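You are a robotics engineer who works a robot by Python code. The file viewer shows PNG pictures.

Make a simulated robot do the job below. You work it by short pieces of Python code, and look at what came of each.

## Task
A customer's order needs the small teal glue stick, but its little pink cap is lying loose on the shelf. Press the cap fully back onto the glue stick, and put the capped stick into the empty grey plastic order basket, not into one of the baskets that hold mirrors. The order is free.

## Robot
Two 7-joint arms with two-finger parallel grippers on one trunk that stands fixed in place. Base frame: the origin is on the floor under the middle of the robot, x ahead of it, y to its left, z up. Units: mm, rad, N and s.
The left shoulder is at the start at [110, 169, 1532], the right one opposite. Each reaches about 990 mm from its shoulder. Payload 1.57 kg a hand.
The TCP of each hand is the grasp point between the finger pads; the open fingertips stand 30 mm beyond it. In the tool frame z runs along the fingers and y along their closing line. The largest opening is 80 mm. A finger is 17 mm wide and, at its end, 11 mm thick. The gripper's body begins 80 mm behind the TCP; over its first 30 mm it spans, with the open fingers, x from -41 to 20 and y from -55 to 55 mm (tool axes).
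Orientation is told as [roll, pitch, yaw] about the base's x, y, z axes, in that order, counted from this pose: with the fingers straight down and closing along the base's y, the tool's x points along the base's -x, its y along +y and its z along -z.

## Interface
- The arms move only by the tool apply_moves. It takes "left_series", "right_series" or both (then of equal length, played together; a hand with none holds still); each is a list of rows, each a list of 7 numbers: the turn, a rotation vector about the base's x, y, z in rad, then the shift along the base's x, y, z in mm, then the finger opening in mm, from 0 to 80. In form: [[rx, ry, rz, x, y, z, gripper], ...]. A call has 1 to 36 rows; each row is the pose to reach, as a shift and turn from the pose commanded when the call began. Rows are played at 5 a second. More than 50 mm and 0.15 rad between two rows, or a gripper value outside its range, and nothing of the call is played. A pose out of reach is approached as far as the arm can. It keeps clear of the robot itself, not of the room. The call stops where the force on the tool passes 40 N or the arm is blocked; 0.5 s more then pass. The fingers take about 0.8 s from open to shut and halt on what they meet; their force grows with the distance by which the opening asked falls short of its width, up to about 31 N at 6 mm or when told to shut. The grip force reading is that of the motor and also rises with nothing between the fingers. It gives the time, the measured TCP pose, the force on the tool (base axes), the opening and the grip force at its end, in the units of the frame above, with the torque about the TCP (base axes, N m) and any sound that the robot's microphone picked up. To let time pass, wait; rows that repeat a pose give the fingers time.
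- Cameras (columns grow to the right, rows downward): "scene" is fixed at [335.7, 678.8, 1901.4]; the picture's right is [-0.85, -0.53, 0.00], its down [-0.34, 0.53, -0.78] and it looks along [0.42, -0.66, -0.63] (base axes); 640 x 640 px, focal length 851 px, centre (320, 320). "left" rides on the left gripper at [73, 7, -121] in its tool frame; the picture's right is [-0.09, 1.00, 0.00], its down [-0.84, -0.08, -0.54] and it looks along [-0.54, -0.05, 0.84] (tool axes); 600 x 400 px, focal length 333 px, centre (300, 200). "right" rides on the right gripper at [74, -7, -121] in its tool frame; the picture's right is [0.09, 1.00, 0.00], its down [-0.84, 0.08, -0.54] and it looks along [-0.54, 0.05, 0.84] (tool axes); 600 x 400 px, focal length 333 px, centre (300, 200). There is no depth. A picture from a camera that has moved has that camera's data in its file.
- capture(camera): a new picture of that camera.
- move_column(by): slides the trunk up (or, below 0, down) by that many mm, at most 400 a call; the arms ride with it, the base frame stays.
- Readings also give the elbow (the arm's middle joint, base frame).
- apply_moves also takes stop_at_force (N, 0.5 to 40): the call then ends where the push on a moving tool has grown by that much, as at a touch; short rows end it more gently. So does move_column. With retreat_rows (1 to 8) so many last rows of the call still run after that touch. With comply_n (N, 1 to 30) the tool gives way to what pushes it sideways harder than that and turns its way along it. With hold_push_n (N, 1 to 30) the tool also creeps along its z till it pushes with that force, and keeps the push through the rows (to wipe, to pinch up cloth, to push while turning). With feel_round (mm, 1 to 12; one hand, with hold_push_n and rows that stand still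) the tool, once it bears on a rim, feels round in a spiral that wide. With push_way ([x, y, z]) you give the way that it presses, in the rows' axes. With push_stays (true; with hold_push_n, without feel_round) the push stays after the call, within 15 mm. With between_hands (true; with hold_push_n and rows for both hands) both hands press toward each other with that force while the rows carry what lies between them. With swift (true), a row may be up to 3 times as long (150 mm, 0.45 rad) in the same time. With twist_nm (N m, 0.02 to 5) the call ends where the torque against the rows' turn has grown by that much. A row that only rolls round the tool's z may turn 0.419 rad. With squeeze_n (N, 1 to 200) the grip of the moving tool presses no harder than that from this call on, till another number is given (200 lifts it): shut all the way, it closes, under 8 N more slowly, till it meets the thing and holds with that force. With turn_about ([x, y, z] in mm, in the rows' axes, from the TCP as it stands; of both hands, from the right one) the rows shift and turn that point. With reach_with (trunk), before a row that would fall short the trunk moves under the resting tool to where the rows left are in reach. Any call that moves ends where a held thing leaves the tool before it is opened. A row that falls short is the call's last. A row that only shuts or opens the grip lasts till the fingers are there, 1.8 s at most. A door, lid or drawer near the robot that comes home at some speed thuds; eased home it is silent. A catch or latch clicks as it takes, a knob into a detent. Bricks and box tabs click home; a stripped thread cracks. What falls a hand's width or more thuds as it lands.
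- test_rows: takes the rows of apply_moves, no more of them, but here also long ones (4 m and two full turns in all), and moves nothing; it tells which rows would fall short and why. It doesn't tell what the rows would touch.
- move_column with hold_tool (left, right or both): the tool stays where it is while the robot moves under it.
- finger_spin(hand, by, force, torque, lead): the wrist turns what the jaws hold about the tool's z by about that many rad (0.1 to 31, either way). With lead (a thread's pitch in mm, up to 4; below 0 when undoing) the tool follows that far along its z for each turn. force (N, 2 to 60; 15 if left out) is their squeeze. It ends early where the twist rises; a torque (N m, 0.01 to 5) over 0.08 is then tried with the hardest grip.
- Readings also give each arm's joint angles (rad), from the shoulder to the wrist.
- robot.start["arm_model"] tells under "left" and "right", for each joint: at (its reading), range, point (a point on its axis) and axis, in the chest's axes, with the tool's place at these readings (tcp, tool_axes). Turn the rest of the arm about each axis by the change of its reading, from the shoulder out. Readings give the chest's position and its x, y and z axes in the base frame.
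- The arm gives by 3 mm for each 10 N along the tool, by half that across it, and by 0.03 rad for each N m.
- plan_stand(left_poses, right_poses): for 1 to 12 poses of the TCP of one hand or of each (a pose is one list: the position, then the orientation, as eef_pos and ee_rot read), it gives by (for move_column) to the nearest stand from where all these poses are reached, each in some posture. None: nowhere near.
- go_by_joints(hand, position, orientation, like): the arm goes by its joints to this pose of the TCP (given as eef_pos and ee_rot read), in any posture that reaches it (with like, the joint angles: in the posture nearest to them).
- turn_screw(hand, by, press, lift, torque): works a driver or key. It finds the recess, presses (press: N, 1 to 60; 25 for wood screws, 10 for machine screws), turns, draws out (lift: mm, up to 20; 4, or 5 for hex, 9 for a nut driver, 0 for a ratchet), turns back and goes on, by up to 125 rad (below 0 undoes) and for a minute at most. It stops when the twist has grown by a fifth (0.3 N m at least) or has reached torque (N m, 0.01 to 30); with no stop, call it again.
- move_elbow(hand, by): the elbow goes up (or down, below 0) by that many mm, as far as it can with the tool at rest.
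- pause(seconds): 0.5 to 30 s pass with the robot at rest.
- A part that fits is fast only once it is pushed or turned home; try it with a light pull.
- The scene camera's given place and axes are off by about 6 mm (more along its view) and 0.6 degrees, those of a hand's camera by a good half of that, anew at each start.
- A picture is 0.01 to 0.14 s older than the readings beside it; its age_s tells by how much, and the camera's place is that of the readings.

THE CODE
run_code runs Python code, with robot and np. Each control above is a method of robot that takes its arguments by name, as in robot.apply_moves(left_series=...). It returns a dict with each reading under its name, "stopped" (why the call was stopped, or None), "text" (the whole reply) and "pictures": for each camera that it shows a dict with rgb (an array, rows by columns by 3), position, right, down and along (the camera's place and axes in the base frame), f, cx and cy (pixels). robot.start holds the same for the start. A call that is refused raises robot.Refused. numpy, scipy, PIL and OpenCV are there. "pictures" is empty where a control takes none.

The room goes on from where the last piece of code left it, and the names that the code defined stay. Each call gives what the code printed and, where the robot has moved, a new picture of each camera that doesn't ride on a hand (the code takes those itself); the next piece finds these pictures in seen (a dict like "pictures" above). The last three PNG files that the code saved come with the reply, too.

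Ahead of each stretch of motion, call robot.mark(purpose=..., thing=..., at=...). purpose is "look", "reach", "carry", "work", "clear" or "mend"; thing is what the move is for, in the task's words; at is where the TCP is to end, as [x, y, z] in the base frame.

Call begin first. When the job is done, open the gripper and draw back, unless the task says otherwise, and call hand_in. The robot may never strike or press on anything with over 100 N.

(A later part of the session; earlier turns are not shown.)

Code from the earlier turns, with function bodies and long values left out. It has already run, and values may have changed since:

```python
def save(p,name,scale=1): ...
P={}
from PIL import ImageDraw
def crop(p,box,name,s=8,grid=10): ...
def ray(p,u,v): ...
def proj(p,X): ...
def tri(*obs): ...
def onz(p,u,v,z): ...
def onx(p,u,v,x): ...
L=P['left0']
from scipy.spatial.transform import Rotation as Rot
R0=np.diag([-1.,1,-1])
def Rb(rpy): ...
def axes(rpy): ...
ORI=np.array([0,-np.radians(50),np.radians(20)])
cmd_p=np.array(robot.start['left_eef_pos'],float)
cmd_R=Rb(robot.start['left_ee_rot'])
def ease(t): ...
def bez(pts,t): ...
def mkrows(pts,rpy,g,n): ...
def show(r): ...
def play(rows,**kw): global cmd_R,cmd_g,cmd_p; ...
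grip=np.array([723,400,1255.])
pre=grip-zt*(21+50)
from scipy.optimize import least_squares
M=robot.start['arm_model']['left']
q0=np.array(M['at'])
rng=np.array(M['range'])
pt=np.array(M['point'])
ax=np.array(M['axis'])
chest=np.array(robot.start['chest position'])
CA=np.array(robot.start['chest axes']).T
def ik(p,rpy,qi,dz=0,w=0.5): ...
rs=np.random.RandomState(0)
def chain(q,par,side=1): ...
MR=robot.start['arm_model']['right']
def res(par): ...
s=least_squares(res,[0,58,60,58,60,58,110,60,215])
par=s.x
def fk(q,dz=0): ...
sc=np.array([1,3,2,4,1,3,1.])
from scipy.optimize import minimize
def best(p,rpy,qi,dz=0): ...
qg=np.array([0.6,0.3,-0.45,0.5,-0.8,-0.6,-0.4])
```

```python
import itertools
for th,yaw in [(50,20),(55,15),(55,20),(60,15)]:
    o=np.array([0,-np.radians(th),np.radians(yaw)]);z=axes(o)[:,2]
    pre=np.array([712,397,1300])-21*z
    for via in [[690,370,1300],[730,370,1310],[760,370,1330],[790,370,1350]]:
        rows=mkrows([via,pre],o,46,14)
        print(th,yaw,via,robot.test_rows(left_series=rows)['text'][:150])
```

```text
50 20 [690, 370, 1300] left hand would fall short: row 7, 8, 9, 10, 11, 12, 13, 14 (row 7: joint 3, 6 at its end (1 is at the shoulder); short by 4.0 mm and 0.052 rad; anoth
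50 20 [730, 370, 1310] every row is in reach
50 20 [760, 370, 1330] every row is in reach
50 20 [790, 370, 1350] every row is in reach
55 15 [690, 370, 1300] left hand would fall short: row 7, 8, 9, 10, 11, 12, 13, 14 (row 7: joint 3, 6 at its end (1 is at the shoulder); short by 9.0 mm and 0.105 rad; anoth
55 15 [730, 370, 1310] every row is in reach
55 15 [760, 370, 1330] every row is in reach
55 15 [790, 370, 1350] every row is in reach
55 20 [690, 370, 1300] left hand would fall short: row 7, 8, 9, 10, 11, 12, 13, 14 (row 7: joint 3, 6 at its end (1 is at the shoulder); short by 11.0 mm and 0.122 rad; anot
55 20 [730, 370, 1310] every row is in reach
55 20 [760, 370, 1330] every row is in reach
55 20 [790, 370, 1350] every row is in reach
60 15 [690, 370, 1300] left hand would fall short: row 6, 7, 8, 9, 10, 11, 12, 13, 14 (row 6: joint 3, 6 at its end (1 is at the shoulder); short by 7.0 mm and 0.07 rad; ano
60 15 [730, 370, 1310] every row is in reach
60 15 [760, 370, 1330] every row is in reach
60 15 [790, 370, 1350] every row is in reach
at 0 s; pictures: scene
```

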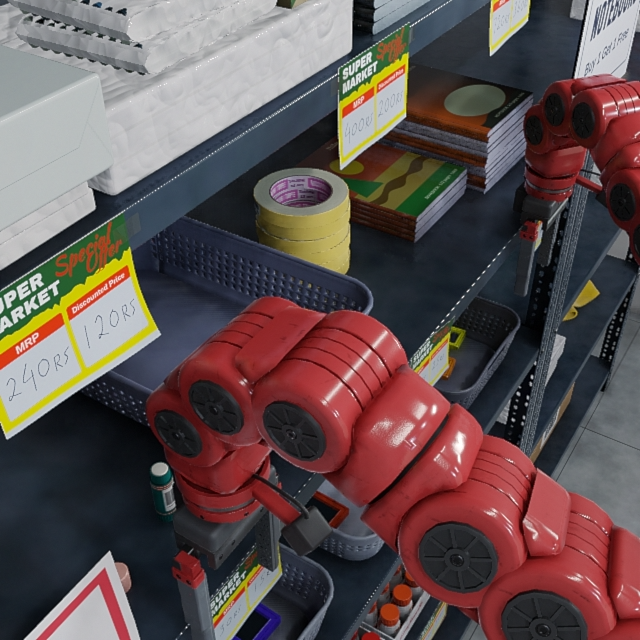

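```python
ORI=np.array([0,-np.radians(55),np.radians(20)]);A=axes(ORI);zt=A[:,2]
pre=np.array([712,396,1298])-21*zt
rows=mkrows([[735,368,1316],pre],ORI,46,14)
print(robot.test_rows(left_series=rows)['text'][:150])
def dbox(P_,lo,hi):
    P_=np.atleast_2d(P_);return np.linalg.norm(np.maximum(0,np.maximum(np.array(lo)-P_,P_-np.array(hi))),axis=1).min()
OBS={'shelf':([648,-500,1205],[1050,600,1242]),'stick':([726,304,1240],[750,328,1312]),'cap':([711,388,1240],[735,412,1266]),'sign':([632,450,950],[648,700,1430]),'tag1':([628,375,1550],[650,505,1650]),'tag2':([635,40,1562],[650,165,1650]),'upper':([645,-500,1617],[1050,600,1650]),'basket':([675,-40,1240],[1030,268,1325])}
def handpts(p,R,g):
    Q=[[x,s*(g/2+y),z] for x in(-8.5,8.5) for s in(-1,1) for y in(0,13) for z in np.linspace(-80,30,12)]
    Q+=[[x,y,z] for x in(-41,-10,20) for y in(-55,-25,0,25,55) for z in(-80,-95,-110,-130)]
    Q+=[[73+x,7+y,-121+z] for x in(-22,0,25) for y in(-22,22) for z in(-35,10)]
    return np.array(Q,float)@R.T+p
def check(rows,q,dz=0,obs=None):
    for r in rows:
        R=Rot.from_rotvec(r[:3])*cmd_R;p=cmd_p+r[3:6];rpy=R.as_euler('xyz')
        q,e=ik(p,rpy,q,dz);P_,Rt=fk(q,dz);H=handpts(p,axes(rpy),r[6])
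        print(p.round(0),q.round(2),round(e),{k:(int(dbox(H,*b)),int(dbox(P_[4:14],*b)-52)) for k,b in OBS.items() if obs is None or k in obs})
check(rows,q0,obs=['shelf','stick','cap','sign','tag1','upper'])
```

```text
every row is in reach
[ 624.  357. 1279.] [ 1.17  0.65 -0.51  0.08  0.35 -0.68 -0.01] 4 {'shelf': (16, 139), 'stick': (77, 108), 'cap': (77, 138), 'sign': (38, 41), 'tag1': (128, -2), 'upper': (196, 50)}
[ 633.  358. 1282.] [ 1.17  0.65 -0.51  0.08  0.35 -0.68  0.01] 0 {'shelf': (10, 144), 'stick': (75, 111), 'cap': (68, 141), 'sign': (37, 41), 'tag1': (126, -2), 'upper': (195, 46)}
[ 646.  359. 1286.] [ 1.18  0.64 -0.51  0.09  0.33 -0.66  0.03] 0 {'shelf': (13, 147), 'stick': (66, 111), 'cap': (54, 143), 'sign': (36, 42), 'tag1': (124, 0), 'upper': (193, 46)}
[ 660.  362. 1291.] [ 1.2   0.64 -0.53  0.1   0.31 -0.64  0.06] 0 {'shelf': (17, 150), 'stick': (48, 112), 'cap': (39, 145), 'sign': (36, 43), 'tag1': (123, 0), 'upper': (188, 49)}
[ 675.  364. 1296.] [ 1.25  0.63 -0.56  0.11  0.28 -0.62  0.11] 0 {'shelf': (21, 151), 'stick': (30, 113), 'cap': (24, 146), 'sign': (36, 44), 'tag1': (117, 1), 'upper': (182, 54)}
[ 687.  367. 1301.] [ 1.31  0.63 -0.61  0.12  0.23 -0.59  0.15] 0 {'shelf': (26, 151), 'stick': (13, 113), 'cap': (15, 147), 'sign': (36, 45), 'tag1': (112, 6), 'upper': (177, 64)}
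[ 697.  371. 1305.] [ 1.24  0.51 -0.63  0.2  -0.16 -0.64  0.08] 0 {'shelf': (30, 149), 'stick': (3, 113), 'cap': (16, 146), 'sign': (35, 46), 'tag1': (109, 15), 'upper': (175, 77)}
[ 703.  374. 1308.] [ 1.1   0.42 -0.63  0.28 -0.51 -0.65 -0.09] 0 {'shelf': (34, 145), 'stick': (7, 113), 'cap': (14, 145), 'sign': (33, 47), 'tag1': (109, 28), 'upper': (175, 89)}
[ 706.  378. 1310.] [ 0.98  0.37 -0.63  0.34 -0.71 -0.64 -0.21] 0 {'shelf': (37, 139), 'stick': (12, 113), 'cap': (16, 143), 'sign': (31, 49), 'tag1': (111, 44), 'upper': (178, 104)}
[ 705.  382. 1311.] [ 0.89  0.34 -0.63  0.38 -0.83 -0.61 -0.31] 0 {'shelf': (40, 133), 'stick': (18, 114), 'cap': (17, 141), 'sign': (29, 53), 'tag1': (116, 62), 'upper': (183, 120)}
[ 703.  385. 1311.] [ 0.82  0.31 -0.63  0.41 -0.9  -0.58 -0.38] 0 {'shelf': (41, 128), 'stick': (23, 116), 'cap': (19, 141), 'sign': (25, 57), 'tag1': (121, 78), 'upper': (189, 137)}
[ 700.  388. 1311.] [ 0.76  0.29 -0.63  0.44 -0.94 -0.56 -0.43] 0 {'shelf': (43, 123), 'stick': (28, 118), 'cap': (20, 141), 'sign': (23, 61), 'tag1': (127, 93), 'upper': (194, 151)}
[ 697.  389. 1310.] [ 0.73  0.28 -0.63  0.46 -0.95 -0.55 -0.46] 0 {'shelf': (43, 121), 'stick': (31, 121), 'cap': (21, 141), 'sign': (22, 64), 'tag1': (131, 103), 'upper': (197, 160)}
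[ 696.  390. 1310.] [ 0.71  0.27 -0.63  0.46 -0.95 -0.54 -0.47] 0 {'shelf': (43, 120), 'stick': (32, 121), 'cap': (21, 141), 'sign': (22, 65), 'tag1': (132, 106), 'upper': (198, 164)}
at 0 s; pictures: scene
```

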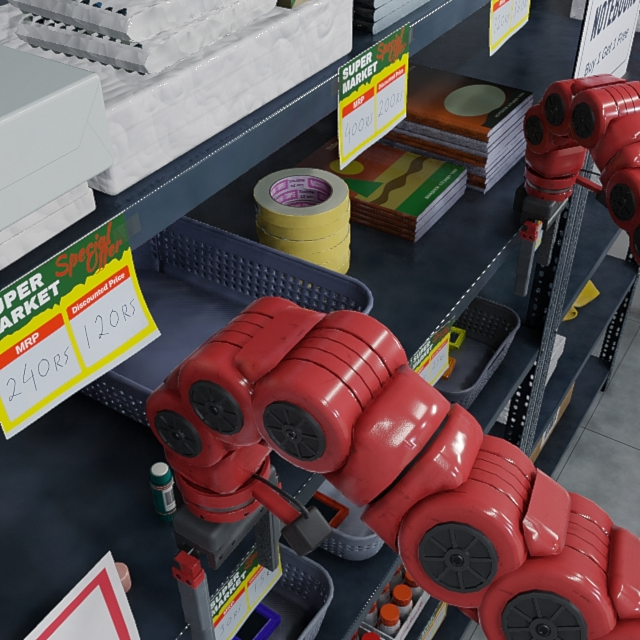

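```python
pre=np.array([712,396,1300])-21*zt
rows=mkrows([[732,388,1318],pre],ORI,44,16)
for i,r in enumerate(rows): r[6]=float(max(44,80-9*(i+1)))
print(robot.test_rows(left_series=rows)['text'][:150])
check(rows,q0,obs=['shelf','stick','cap','sign','tag1','upper'])
```

```text
every row is in reach
[ 624.  357. 1279.] [ 1.18  0.65 -0.51  0.08  0.36 -0.68 -0.01] 4 {'shelf': (16, 138), 'stick': (77, 108), 'cap': (78, 137), 'sign': (37, 40), 'tag1': (128, -2), 'upper': (196, 50)}
[ 630.  359. 1281.] [ 1.17  0.65 -0.5   0.08  0.35 -0.68 -0.  ] 0 {'shelf': (11, 143), 'stick': (76, 111), 'cap': (71, 141), 'sign': (36, 40), 'tag1': (127, -3), 'upper': (195, 46)}
[ 640.  362. 1285.] [ 1.17  0.64 -0.51  0.09  0.34 -0.67  0.01] 0 {'shelf': (13, 146), 'stick': (73, 112), 'cap': (60, 142), 'sign': (33, 38), 'tag1': (125, -2), 'upper': (193, 46)}
[ 652.  366. 1289.] [ 1.19  0.64 -0.52  0.09  0.32 -0.65  0.03] 0 {'shelf': (15, 149), 'stick': (59, 113), 'cap': (47, 144), 'sign': (31, 37), 'tag1': (124, -1), 'upper': (191, 47)}
[ 665.  370. 1294.] [ 1.22  0.64 -0.53  0.1   0.3  -0.63  0.06] 0 {'shelf': (20, 151), 'stick': (44, 115), 'cap': (33, 145), 'sign': (28, 36), 'tag1': (120, -2), 'upper': (185, 50)}
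[ 677.  374. 1299.] [ 1.27  0.63 -0.56  0.11  0.27 -0.61  0.1 ] 0 {'shelf': (24, 153), 'stick': (31, 116), 'cap': (21, 146), 'sign': (27, 36), 'tag1': (115, -1), 'upper': (180, 57)}
[ 687.  377. 1303.] [ 1.33  0.62 -0.6   0.12  0.22 -0.58  0.14] 0 {'shelf': (28, 153), 'stick': (23, 117), 'cap': (15, 147), 'sign': (26, 36), 'tag1': (110, 3), 'upper': (176, 66)}
[ 695.  381. 1307.] [ 1.29  0.53 -0.63  0.19 -0.07 -0.62  0.1 ] 0 {'shelf': (32, 151), 'stick': (23, 117), 'cap': (17, 146), 'sign': (25, 36), 'tag1': (107, 11), 'upper': (174, 76)}
[ 701.  384. 1309.] [ 1.15  0.44 -0.63  0.27 -0.43 -0.65 -0.06] 0 {'shelf': (36, 147), 'stick': (24, 117), 'cap': (15, 145), 'sign': (24, 38), 'tag1': (107, 22), 'upper': (174, 86)}
[ 704.  386. 1311.] [ 1.04  0.39 -0.63  0.32 -0.64 -0.64 -0.18] 0 {'shelf': (39, 143), 'stick': (26, 116), 'cap': (17, 144), 'sign': (23, 41), 'tag1': (108, 36), 'upper': (175, 99)}
[ 705.  388. 1312.] [ 0.95  0.35 -0.63  0.36 -0.77 -0.62 -0.27] 0 {'shelf': (41, 137), 'stick': (28, 117), 'cap': (19, 143), 'sign': (23, 45), 'tag1': (112, 52), 'upper': (179, 113)}
[ 704.  389. 1313.] [ 0.87  0.32 -0.63  0.39 -0.86 -0.6  -0.34] 0 {'shelf': (43, 132), 'stick': (30, 118), 'cap': (20, 142), 'sign': (22, 50), 'tag1': (116, 68), 'upper': (184, 127)}
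[ 701.  389. 1313.] [ 0.8   0.3  -0.63  0.42 -0.91 -0.58 -0.4 ] 0 {'shelf': (44, 128), 'stick': (31, 119), 'cap': (21, 142), 'sign': (20, 55), 'tag1': (121, 82), 'upper': (189, 141)}
[ 699.  390. 1312.] [ 0.76  0.29 -0.63  0.44 -0.94 -0.56 -0.44] 0 {'shelf': (45, 125), 'stick': (32, 121), 'cap': (22, 142), 'sign': (21, 60), 'tag1': (126, 94), 'upper': (193, 152)}
[ 697.  390. 1312.] [ 0.73  0.28 -0.63  0.46 -0.95 -0.55 -0.46] 0 {'shelf': (45, 122), 'stick': (33, 122), 'cap': (22, 142), 'sign': (22, 64), 'tag1': (129, 102), 'upper': (196, 160)}
[ 696.  390. 1312.] [ 0.71  0.27 -0.63  0.46 -0.95 -0.54 -0.47] 0 {'shelf': (45, 122), 'stick': (33, 122), 'cap': (22, 142), 'sign': (22, 65), 'tag1': (130, 105), 'upper': (196, 162)}
at 0 s; pictures: scene
```

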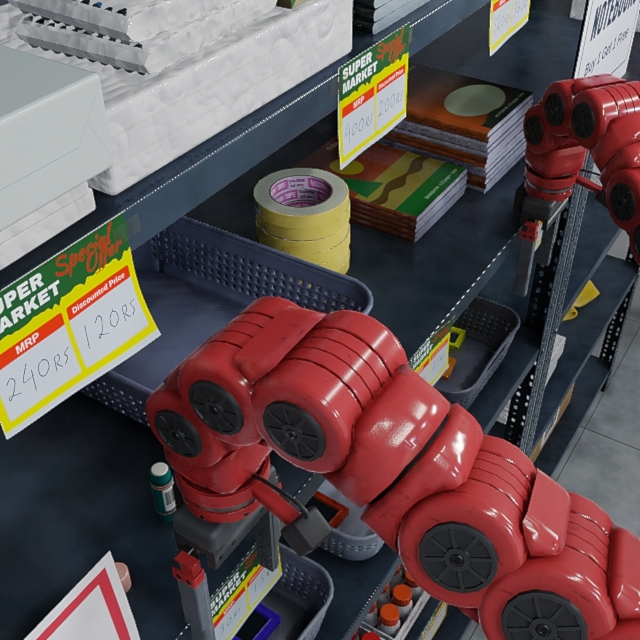

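```python
rows=mkrows([[688,376,1310],[724,389,1316],pre],ORI,44,16)
for i,r in enumerate(rows): r[6]=float(max(44,80-9*(i+1)))
t=robot.test_rows(left_series=rows)['text'];print(t)
RD={}
def snap(name,cams=('left','scene')):
    for c in cams:
        r=robot.capture(camera=c);P[c+name]=r['pictures'][c]
    save(P['left'+name],'left.png',2)
if t.startswith('every'):
    robot.mark(purpose='reach',thing='pink cap',at=[float(v) for v in pre])
    r=play(rows);RD['1']=r
    snap('1');print({k:v for k,v in P['left1'].items() if k!='rgb'});print(cmd_p,ORI)
```

```text
every row is in reach
time_s: 4.5
left_eef_pos: [695.2, 389.8, 1314.0]
left_ee_rot: [0.004, -0.963, 0.346]
left_contact_force: [-0.1, 0.0, -0.6]
left_ft_torque: [-0.02, -0.03, 0.0]
left_finger_gap: 44.2
left_grasp_force: 0.0
left_joint angles: [0.621, 0.288, -0.525, 0.487, -0.84, -0.581, -0.457]
left_elbow: [421.1, 200.2, 1324.4]
left joints allow a turn about the tool's z of: [3.316, -3.316]
trunk travel left (down, up): [-845.0, 45.0]
chest position: [4.9, -0.0, 1445.0]
{'position': array([ 560.5,  347.4, 1322.9]), 'right': array([-0.2908,  0.9534,  0.0796]), 'down': array([ 0.0582, -0.0654,  0.9962]), 'along': array([ 0.955 ,  0.2943, -0.0365]), 'f': 333.2, 'cx': 300.0, 'cy': 200.0, 'age_s': 0.019}
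[ 695.83522624  390.11650351 1312.04510516] [ 0.         -0.95993109  0.34906585]
at 5 s; pictures: scene, left.png
```

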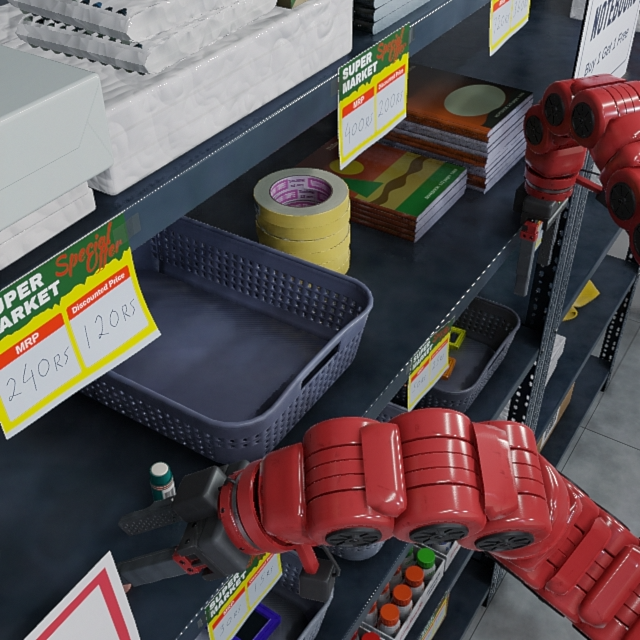

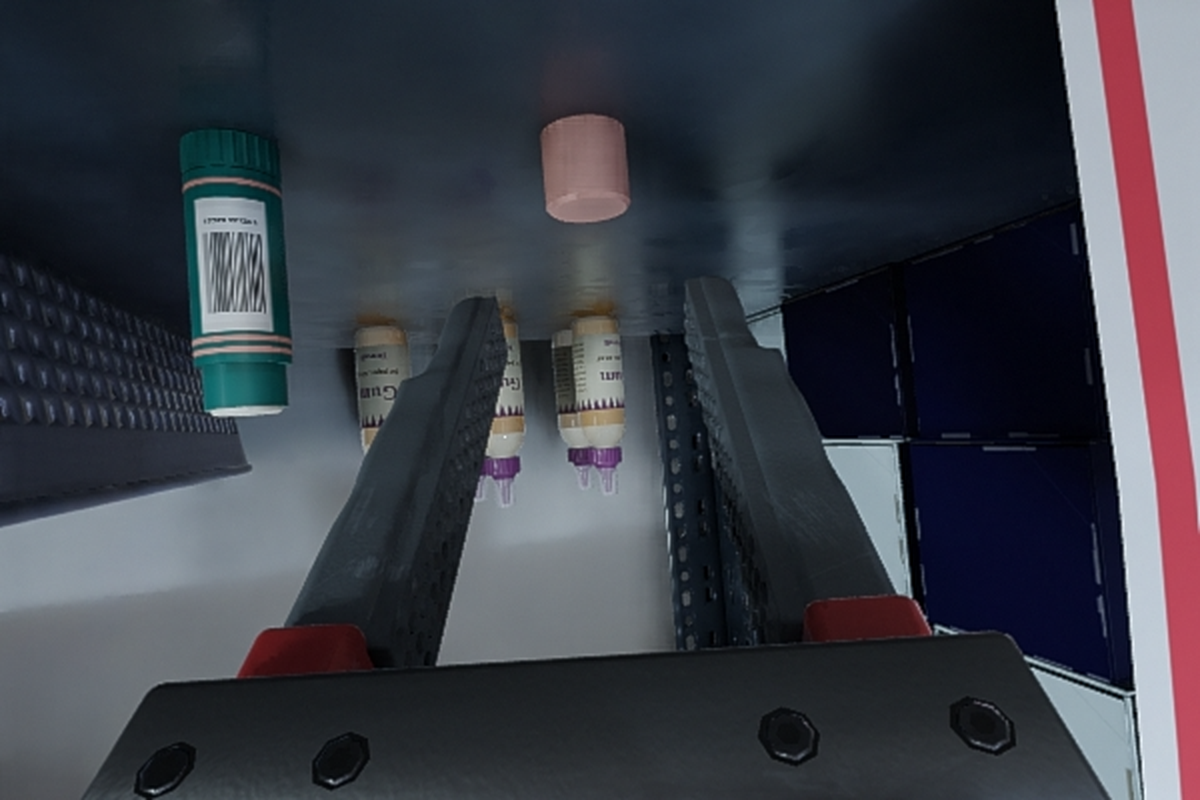

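```python
from scipy.spatial import ConvexHull
from scipy.ndimage import map_coordinates, gaussian_filter
def projN(p,X):
    d=np.atleast_2d(X)-p['position'];z=d@p['along']
    return np.c_[p['cx']+p['f']*(d@p['right'])/z,p['cy']+p['f']*(d@p['down'])/z]
def circ(c,r,z,n=180):
    a=np.linspace(0,2*np.pi,n,endpoint=False);return np.c_[c[0]+r*np.cos(a),c[1]+r*np.sin(a),np.full(n,z)]
def overlay(p,box,curves,name,s=8):
    im=crop(p,box,name,s);d=ImageDraw.Draw(im)
    for C in curves:
        for u,v in projN(p,C): 
            x,y=(u-box[0])*s,(v-box[1])*s;d.ellipse([x-1,y-1,x+1,y+1],fill='lime')
    im.save(name)
L1=P['left1']
print('cap top',tri((L,385,316.5),(L1,294,103)))
print('cap near bottom',tri((L,380,279.7),(L1,290,57.5)))
print('stick near bottom',tri((L,254,305.5),(L1,112,64.5)))
crop(L1,(255,45,335,125),'a.png',12)
crop(L1,(70,55,170,220),'b.png',7)
crop(L1,(190,120,410,220),'c.png',6)
```

```text
cap top (array([ 722.5,  398.5, 1266.5]), [0.2, 0.2])
cap near bottom (array([ 712.7,  397.2, 1246.7]), [2.2, 2.2])
stick near bottom (array([ 725.1,  315.1, 1249.7]), [0.3, 0.3])
at 5 s; pictures: a.png, b.png, c.png
```

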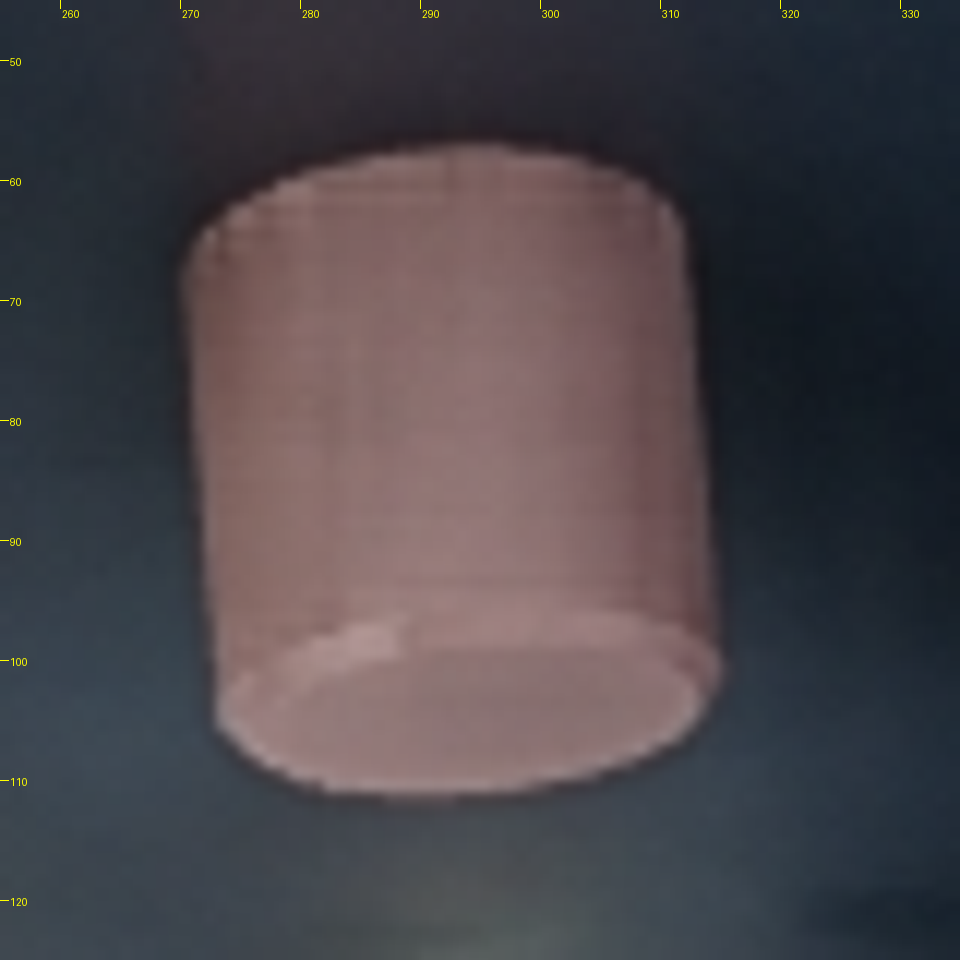

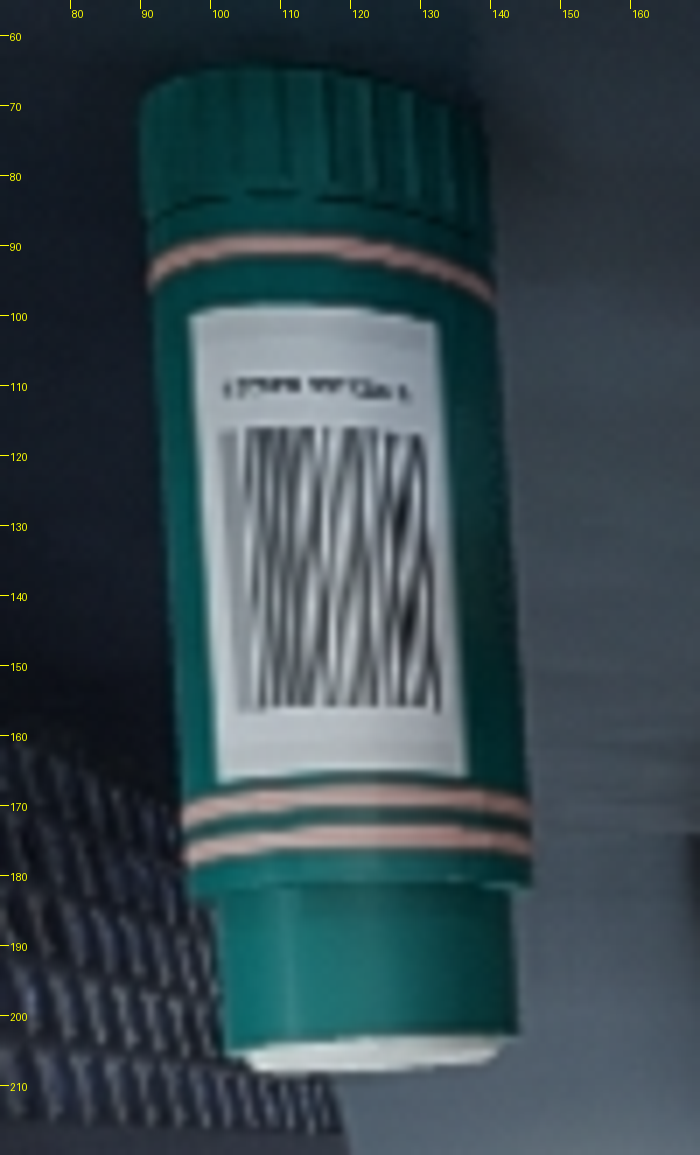

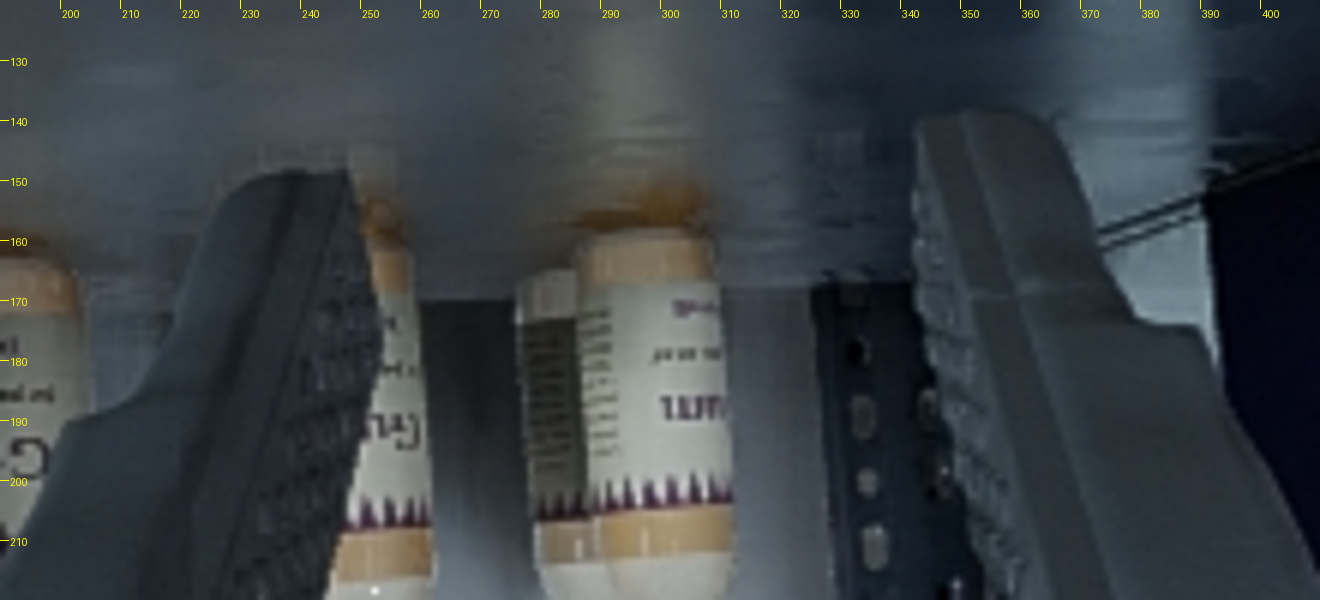

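```python
RD['0']=robot.start
def adj(p,c):
    B=np.c_[p['right'],p['down'],p['along']];B2=B@Rot.from_rotvec(c[3:6]).as_matrix()
    q=dict(p);q['position']=p['position']+B@c[:3];q['right'],q['down'],q['along']=B2.T;return q
def toolpt(k,v): return np.array(RD[k]['left_eef_pos'])+axes(RD[k]['left_ee_rot'])@np.array(v,float)
for k,g in [('0',40),('1',22.1)]:
    print([proj(P['left'+k],toolpt(k,[x,s*g,30])).round(1) for x in (8.5,-8.5) for s in(-1,1)])
def hull(p,X):
    U=projN(p,X);h=ConvexHull(U);return U[h.vertices],h.equations
def sdist(eq,E): return (E@eq[:,:2].T+eq[:,2]).max(1)
def edges(p,X,keep,feat=None,w=3,step=1.5):
    V,eq=hull(p,X);V=np.r_[V,V[:1]];s=np.r_[0,np.cumsum(np.linalg.norm(np.diff(V,axis=0),axis=1))]
    img=p['rgb'].astype(float);out=[];ts=np.arange(-w-1,w+1.01,0.1)
    ch=[img[...,i] for i in range(3)] if feat is None else [feat(img)]
    for a in np.arange(0,s[-1],step):
        c=np.array([np.interp(a,s,V[:,0]),np.interp(a,s,V[:,1])])
        if not keep(*c): continue
        n=eq[np.argmax(eq[:,:2]@c+eq[:,2]),:2];Q=c+ts[:,None]*n
        pr=np.array([map_coordinates(k,[Q[:,1]-.5,Q[:,0]-.5],order=1) for k in ch])
        g=np.linalg.norm(gaussian_filter(pr,(0,6),order=(0,1),mode='nearest'),axis=0)
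        i=10+np.argmax(g[10:-10]);out.append(Q[i])
    return np.array(out)
# v: cam6, zs, capx,capy,capr,caph, sx,sy,sr,sh,nr,nh
def capX(v): return np.r_[circ(v[7:9],v[9],v[6]),circ(v[7:9],v[9],v[6]+v[10]-1),circ(v[7:9],v[9]-1,v[6]+v[10])]
def bodyX(v): return np.r_[circ(v[11:13],v[13],v[6]),circ(v[11:13],v[13],v[6]+v[14])]
def neckX(v): return np.r_[circ(v[11:13],v[15],v[6]+v[14]),circ(v[11:13],v[15],v[6]+v[16])]
v=np.r_[np.zeros(6),1247,722.5,398.5,10.8,20,735.5,314.5,10.3,54,8.8,65]
OB=[('left1',capX,np.array([[270.3,70],[271.5,85],[272.8,102],[312.2,67],[313.8,85],[315.2,99],[294,57],[280,59.5],[305,58.7],[290,111.4],[303,109.8],[280,110]])),
('left0',capX,np.array([[362.3,294],[364.5,307],[367,319],[396,290],[399.5,301],[403,313],[380,279.7],[369,283.3],[391,282.7]])),
('left1',bodyX,np.array([[91,95],[93.2,135],[96,175],[141,98],[143.5,140],[146,176],[112,64.2],[98,65.3]])),
('left0',bodyX,np.array([[254,305.5],[245,307.8],[264,307.5],[239,318],[237.3,329],[270,318],[269,327]])),
('left1',neckX,np.array([[101,187],[102,202],[143,186],[144,200]]))]
FT=[('0',[8.5,-40,30],[211.5,152.5]),('0',[8.5,40,30],[380.5,136.5]),('1',[8.5,-22.1,30],[248,148.5]),('1',[8.5,22.1,30],[342.5,140])]
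def resid(v,ft=1):
    o=[v[:3]/3.5,v[3:6]/0.006,[(v[14]-54)*.05,(v[16]-65)*.05]]
    for k,fn,E in OB: o.append(sdist(hull(adj(P[k],v[:6]),fn(v))[1],E)/0.4*min(1,np.sqrt(15/len(E))))
    for k,t,u in FT: o.append((proj(adj(P['left'+k],v[:6]),toolpt(k,t))-u)*np.array([1,.4])*ft)
    return np.concatenate(o)
for ft in (0,1):
    s=least_squares(resid,v,args=(ft,),x_scale=np.r_[np.ones(3),np.ones(3)*.005,np.ones(11)]);print(s.x[:6].round(4),s.x[6:].round(2),s.cost,np.sqrt(np.diag(np.linalg.inv(s.jac.T@s.jac)))[6:].round(1))
v=s.x;print(s.fun.round(1))
overlay(adj(L1,v[:6]),(70,45,330,220),[capX(v)[::3],bodyX(v)[::3],neckX(v)[::3]],'a.png',5)
crop(L,(180,120,420,220),'b.png',5)
```

```text
[array([218.9, 150.4]), array([382.9, 136. ]), array([226.3, 180.4]), array([381.6, 167.5])]
[array([254.5, 148.1]), array([345. , 140.1]), array([260. , 178.3]), array([345.7, 171.2])]
[-0.0409 -0.5098 -1.2624 -0.0027 -0.004   0.0029] [1247.15  722.82  397.84   11.     20.16  739.59  311.94   10.75   54.      9.05   65.  ] 4.723989834911293 [ 4.4  3.5  3.5  0.4  0.7  3.7  3.9  0.4 20.   0.3 20. ]
[ 2.8418 -0.4819  1.5631 -0.0041 -0.0033  0.0011] [1250.45  718.5   399.53   10.59   19.39  734.91  316.85   10.35   54.01    8.74   65.  ] 12.954562677160443 [ 1.1  1.4  0.5  0.1  0.3  1.7  0.6  0.1  0.7  0.1 20. ]
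[ 0.8 -0.1  0.4 -0.7 -0.5  0.2  0.  -0.  -0.1 -0.1 -0.  -0.8 -0.5  0.1  0.7  0.2 -0.   0.3 -0.  -0.3 -0.3  0.5  0.3  0.3  0.6  0.5  0.5 -0.8 -0.3  0.2  0.8 -0.1  0.5
 -0.1  0.2  0.3 -1.2  0.2 -0.3  0.7  0.7 -0.2 -0.9 -1.4 -0.  -0.7  0.3  0.5  1.9 -1.1 -1.6 -0.7  1.3 -0.5 -1.9 -0.4]
at 5 s; pictures: a.png, b.png
```

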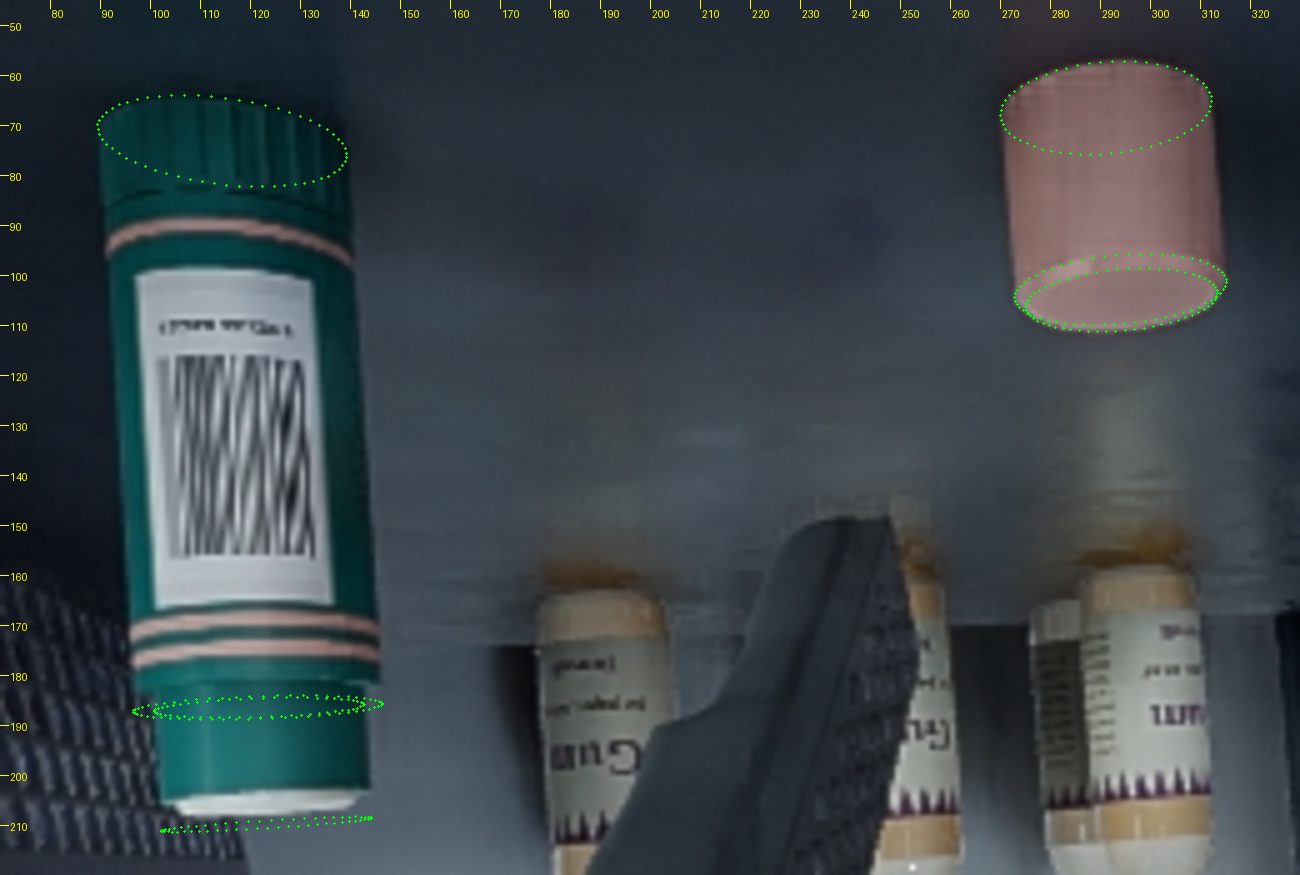

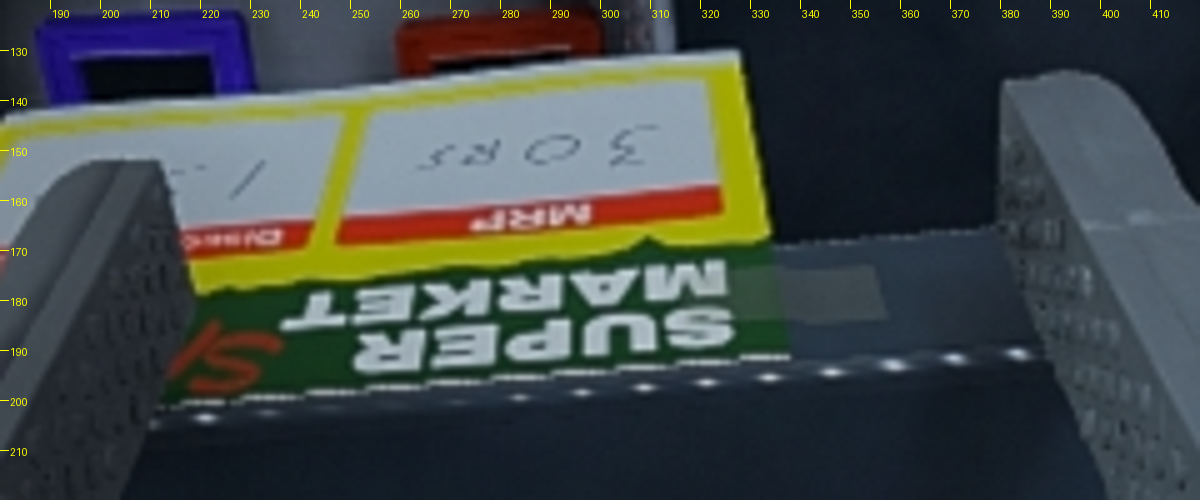

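```python
cmd_p=np.array(RD['1']['left_eef_pos'],float);cmd_R=Rb(RD['1']['left_ee_rot'])
G=np.array([719.5,399.5,1264.8])-21*zt;print(G)
rows=mkrows([G+[-2,-0.7,14],G],ORI,36,6)
t=robot.test_rows(left_series=rows)['text'];print(t)
if t.startswith('every'):
    robot.mark(purpose='reach',thing='pink cap',at=[float(x) for x in G])
    RD['2']=play(rows);snap('2')
    overlay(adj(P['left2'],v[:6]),(70,100,400,300),[capX(v)[::3],bodyX(v)[::3],neckX(v)[::3]],'a.png',4)
```

```text
[ 703.33522624  393.61650351 1276.84510516]
every row is in reach
time_s: 6.5
left_eef_pos: [701.7, 392.9, 1276.4]
left_ee_rot: [-0.007, -0.959, 0.355]
left_contact_force: [-0.5, -1.4, 1.0]
left_ft_torque: [0.04, 0.01, -0.01]
left_finger_gap: 36.2
left_grasp_force: 0.2
left_joint angles: [0.648, 0.257, -0.527, 0.476, -0.791, -0.546, -0.452]
left_elbow: [417.1, 199.0, 1301.1]
left joints allow a turn about the tool's z of: [3.316, -3.316]
trunk travel left (down, up): [-845.0, 45.0]
chest position: [4.9, -0.0, 1445.0]
at 6 s; pictures: scene, left.png, a.png
```

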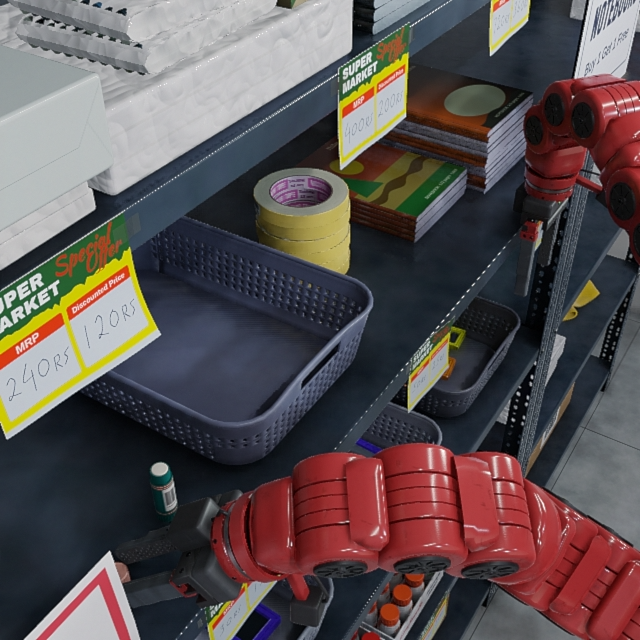

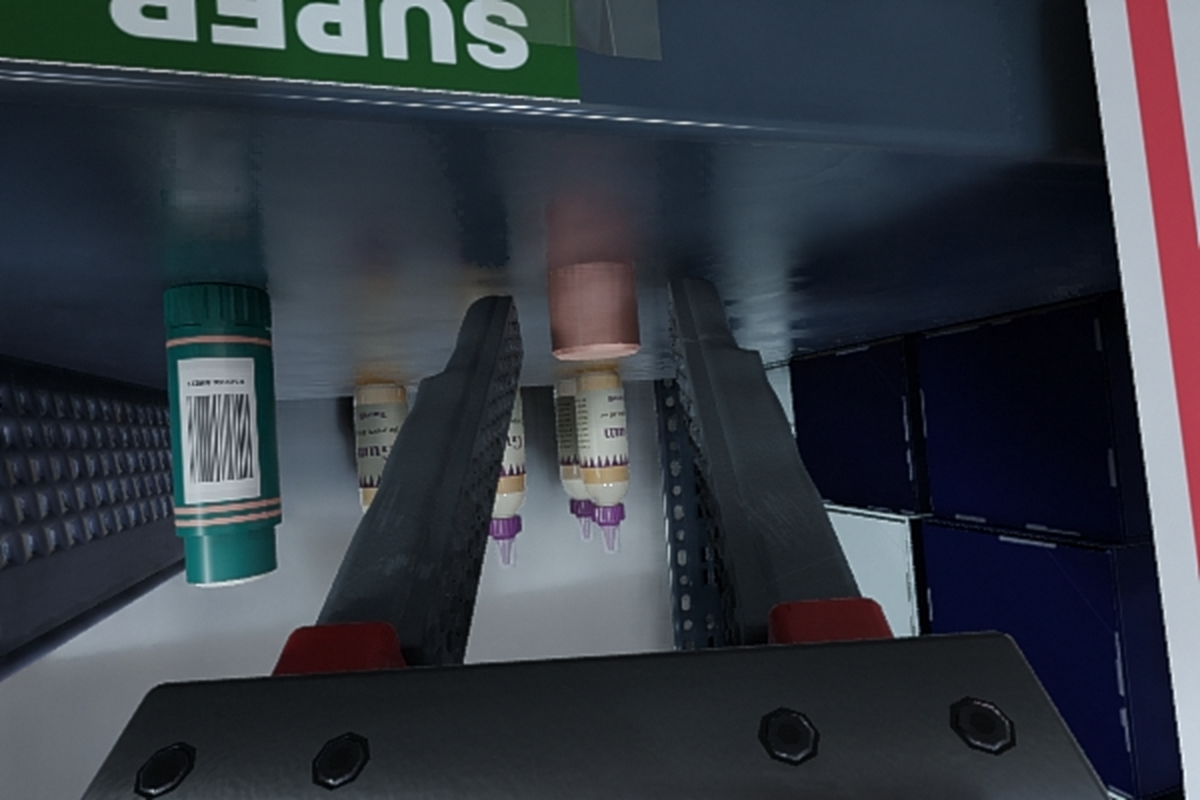

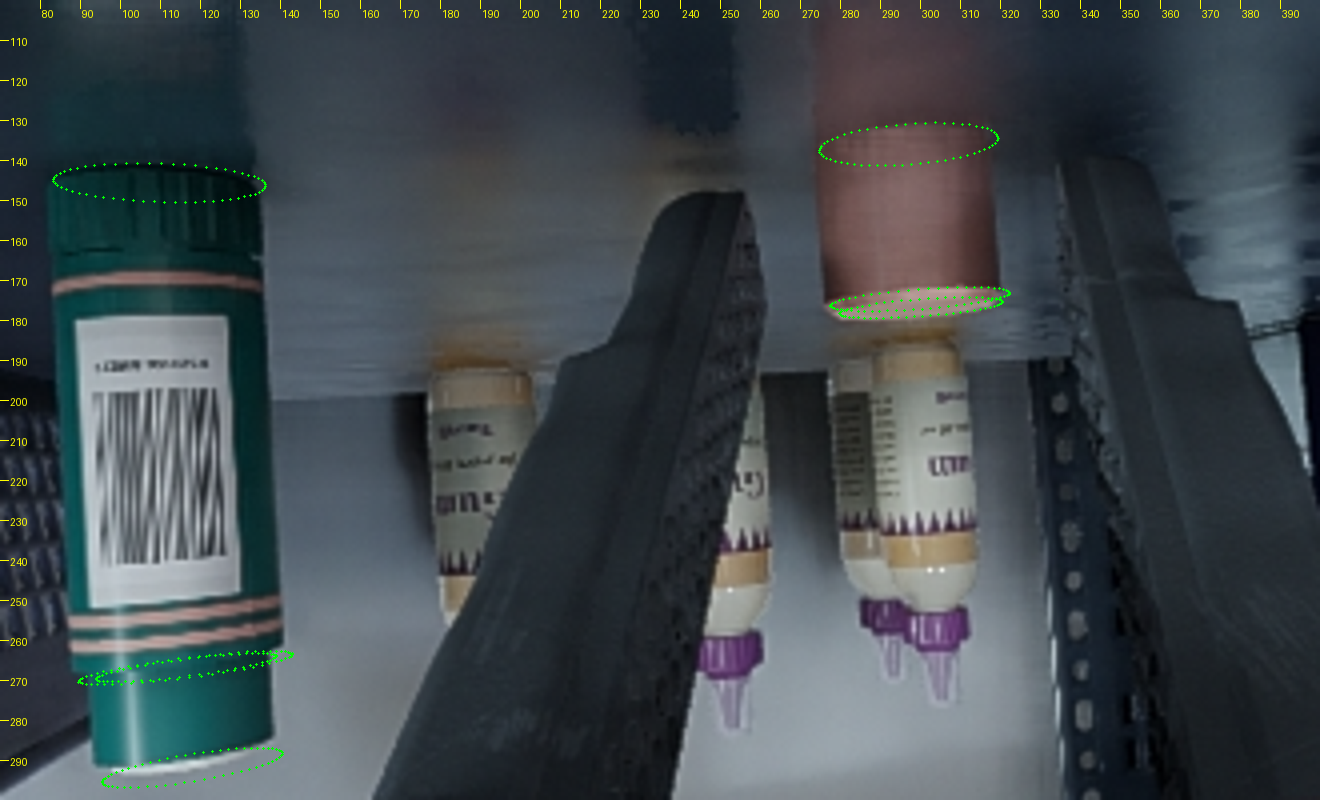

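```python
v[14]=52.7;v[16]=62.7
L2=P['left2']
def shifted(p,du,dv): q=dict(p);q['cx']=p['cx']+du;q['cy']=p['cy']+dv;return q
a0,a1,a2=adj(L,v[:6]),adj(L1,v[:6]),shifted(adj(L2,v[:6]),-1.7,0.3)
OB=[('left1',capX,edges(a1,capX(v),lambda u,w:True,w=2)),
('left0',capX,edges(a0,capX(v),lambda u,w:w<318,w=2)),
('left2',capX,edges(a2,capX(v),lambda u,w:w>150,w=2)),
('left1',bodyX,edges(a1,bodyX(v),lambda u,w:(90<w<178) or (w<68 and u<120),w=2)),
('left2',bodyX,edges(a2,bodyX(v),lambda u,w:170<w<257,w=2)),
('left0',bodyX,np.array([[254,305.5],[245,307.8],[264,307.5],[239,318],[237.3,329],[270,318],[269,327]])),
('left1',neckX,edges(a1,neckX(v),lambda u,w:188<w<201,w=2)),
('left2',neckX,edges(a2,neckX(v),lambda u,w:270<w,w=2))]
FT+= [('2',[8.5,-18.1,30],[256,147.7]),('2',[8.5,18.1,30],[334.3,140.7])]
KEYS=['left0','left1','left2']
def camk(x,k): return adj(P[k],x[:6]+x[17+6*KEYS.index(k):23+6*KEYS.index(k)])
def resid(x):
    v=x[:17];n=x[17:].reshape(-1,6)
    o=[v[:3]/3.5,v[3:6]/0.006,[(v[14]-52.7)*.5,(v[16]-62.7)*.5],(n[:,:3]/0.4).ravel(),(n[:,3:]/0.002).ravel()]
    for k,fn,E in OB: o.append(sdist(hull(camk(x,k),fn(v))[1],E)/0.3*min(1,np.sqrt(15/len(E))))
    for k,t,u in FT: o.append((proj(adj(P['left'+k],v[:6]),toolpt(k,np.array(t)+[0,.55*np.sign(t[1]),0]))-u)*np.array([1,.3]))
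    return np.concatenate(o)
x=np.r_[v,np.zeros(18)];xs=np.r_[[1,1,1,.005,.005,.005],np.ones(11),[1,1,1,.005,.005,.005]*3]
s=least_squares(resid,x,x_scale=xs,loss='soft_l1');x=s.x;v=x[:17].copy()
print(x[:6].round(4),x[6:17].round(2),s.cost,np.sqrt(np.diag(np.linalg.inv(s.jac.T@s.jac)))[6:17].round(1));print(x[17:].reshape(-1,6).round(4))
for k,fn,E in OB: print(k,fn.__name__,len(E),sdist(hull(camk(x,k),fn(v))[1],E).mean().round(2),sdist(hull(camk(x,k),fn(v))[1],E).std().round(2))
A2=axes(RD['2']['left_ee_rot'])
for h in (0,10,20): print(h,A2.T@(np.r_[v[7:9],v[6]+h]-RD['2']['left_eef_pos']))
for k in '012':
    P_,R=fk(np.array(RD[k]['left_joint angles']));print(P_[-1]-chest+RD[k]['chest position'],Rot.from_matrix(np.array(RD[k]['chest axes']).T@R@R0).as_euler('xyz'),RD[k]['left_eef_pos'],RD[k]['left_ee_rot'])
```

```text
[ 3.7939 -0.1911  1.3981  0.0002 -0.0078  0.0032] [1249.8   719.06  399.65   10.55   19.51  735.27  316.39   10.38   52.7     8.85   62.88] 61.574024649282734 [1.1 1.4 0.6 0.1 0.2 1.7 0.7 0.1 2.  0.1 0.7]
[[-0.0223  0.2402  0.1507 -0.0011 -0.0001 -0.0003]
 [-0.1445  0.1577 -0.0389 -0.0004 -0.0016  0.0004]
 [ 0.3242 -0.1691 -0.2062  0.0006  0.0012  0.0003]]
left1 capX 114 0.0 0.15
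left0 capX 66 0.06 0.14
left2 capX 66 -0.1 0.37
left1 bodyX 138 -0.06 0.3
left2 bodyX 116 0.15 0.59
left0 bodyX 7 -0.08 0.24
left1 neckX 17 0.19 0.5
left2 neckX 54 -0.01 0.34
0 [11.08184958  0.5145592  30.51974545]
10 [ 2.89567319  0.47435581 24.77649725]
20 [-5.2905032   0.43415241 19.03324906]
[ 619.19141483  357.12029168 1282.35539442] [-0.00138412 -0.00085133  0.00215329] [621.2, 356.6, 1278.1] [-0.002, 0.0, 0.002]
[ 691.72446698  390.03538307 1320.38388062] [ 0.00610998 -0.96357397  0.34357296] [695.2, 389.8, 1314.0] [0.004, -0.963, 0.346]
[ 699.38691209  393.75714497 1283.96305378] [-0.00482234 -0.96203371  0.3519826 ] [701.7, 392.9, 1276.4] [-0.007, -0.959, 0.355]
at 6 s; pictures: none, as the robot has not moved
```

```python
RD['3']=play([[0,0,0,0,0,0,0]]);snap('3')
crop(P['left3'],(220,110,380,220),'a.png',8)
```

```text
time_s: 7.2
left_eef_pos: [701.7, 393.3, 1276.2]
left_ee_rot: [-0.007, -0.959, 0.355]
left_contact_force: [-0.2, -0.3, 1.1]
left_mean force: [0.04, -0.12, 0.22]
left_ft_torque: [0.0, -0.01, -0.04]
left_finger_gap: 19.7
left_grasp_force: 31.5
left_joint angles: [0.651, 0.257, -0.527, 0.475, -0.789, -0.546, -0.45]
left_elbow: [417.1, 199.0, 1301.1]
left joints allow a turn about the tool's z of: [3.316, -3.316]
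trunk travel left (down, up): [-845.0, 45.0]
chest position: [4.9, -0.0, 1445.0]
at 7 s; pictures: scene, left.png, a.png
```

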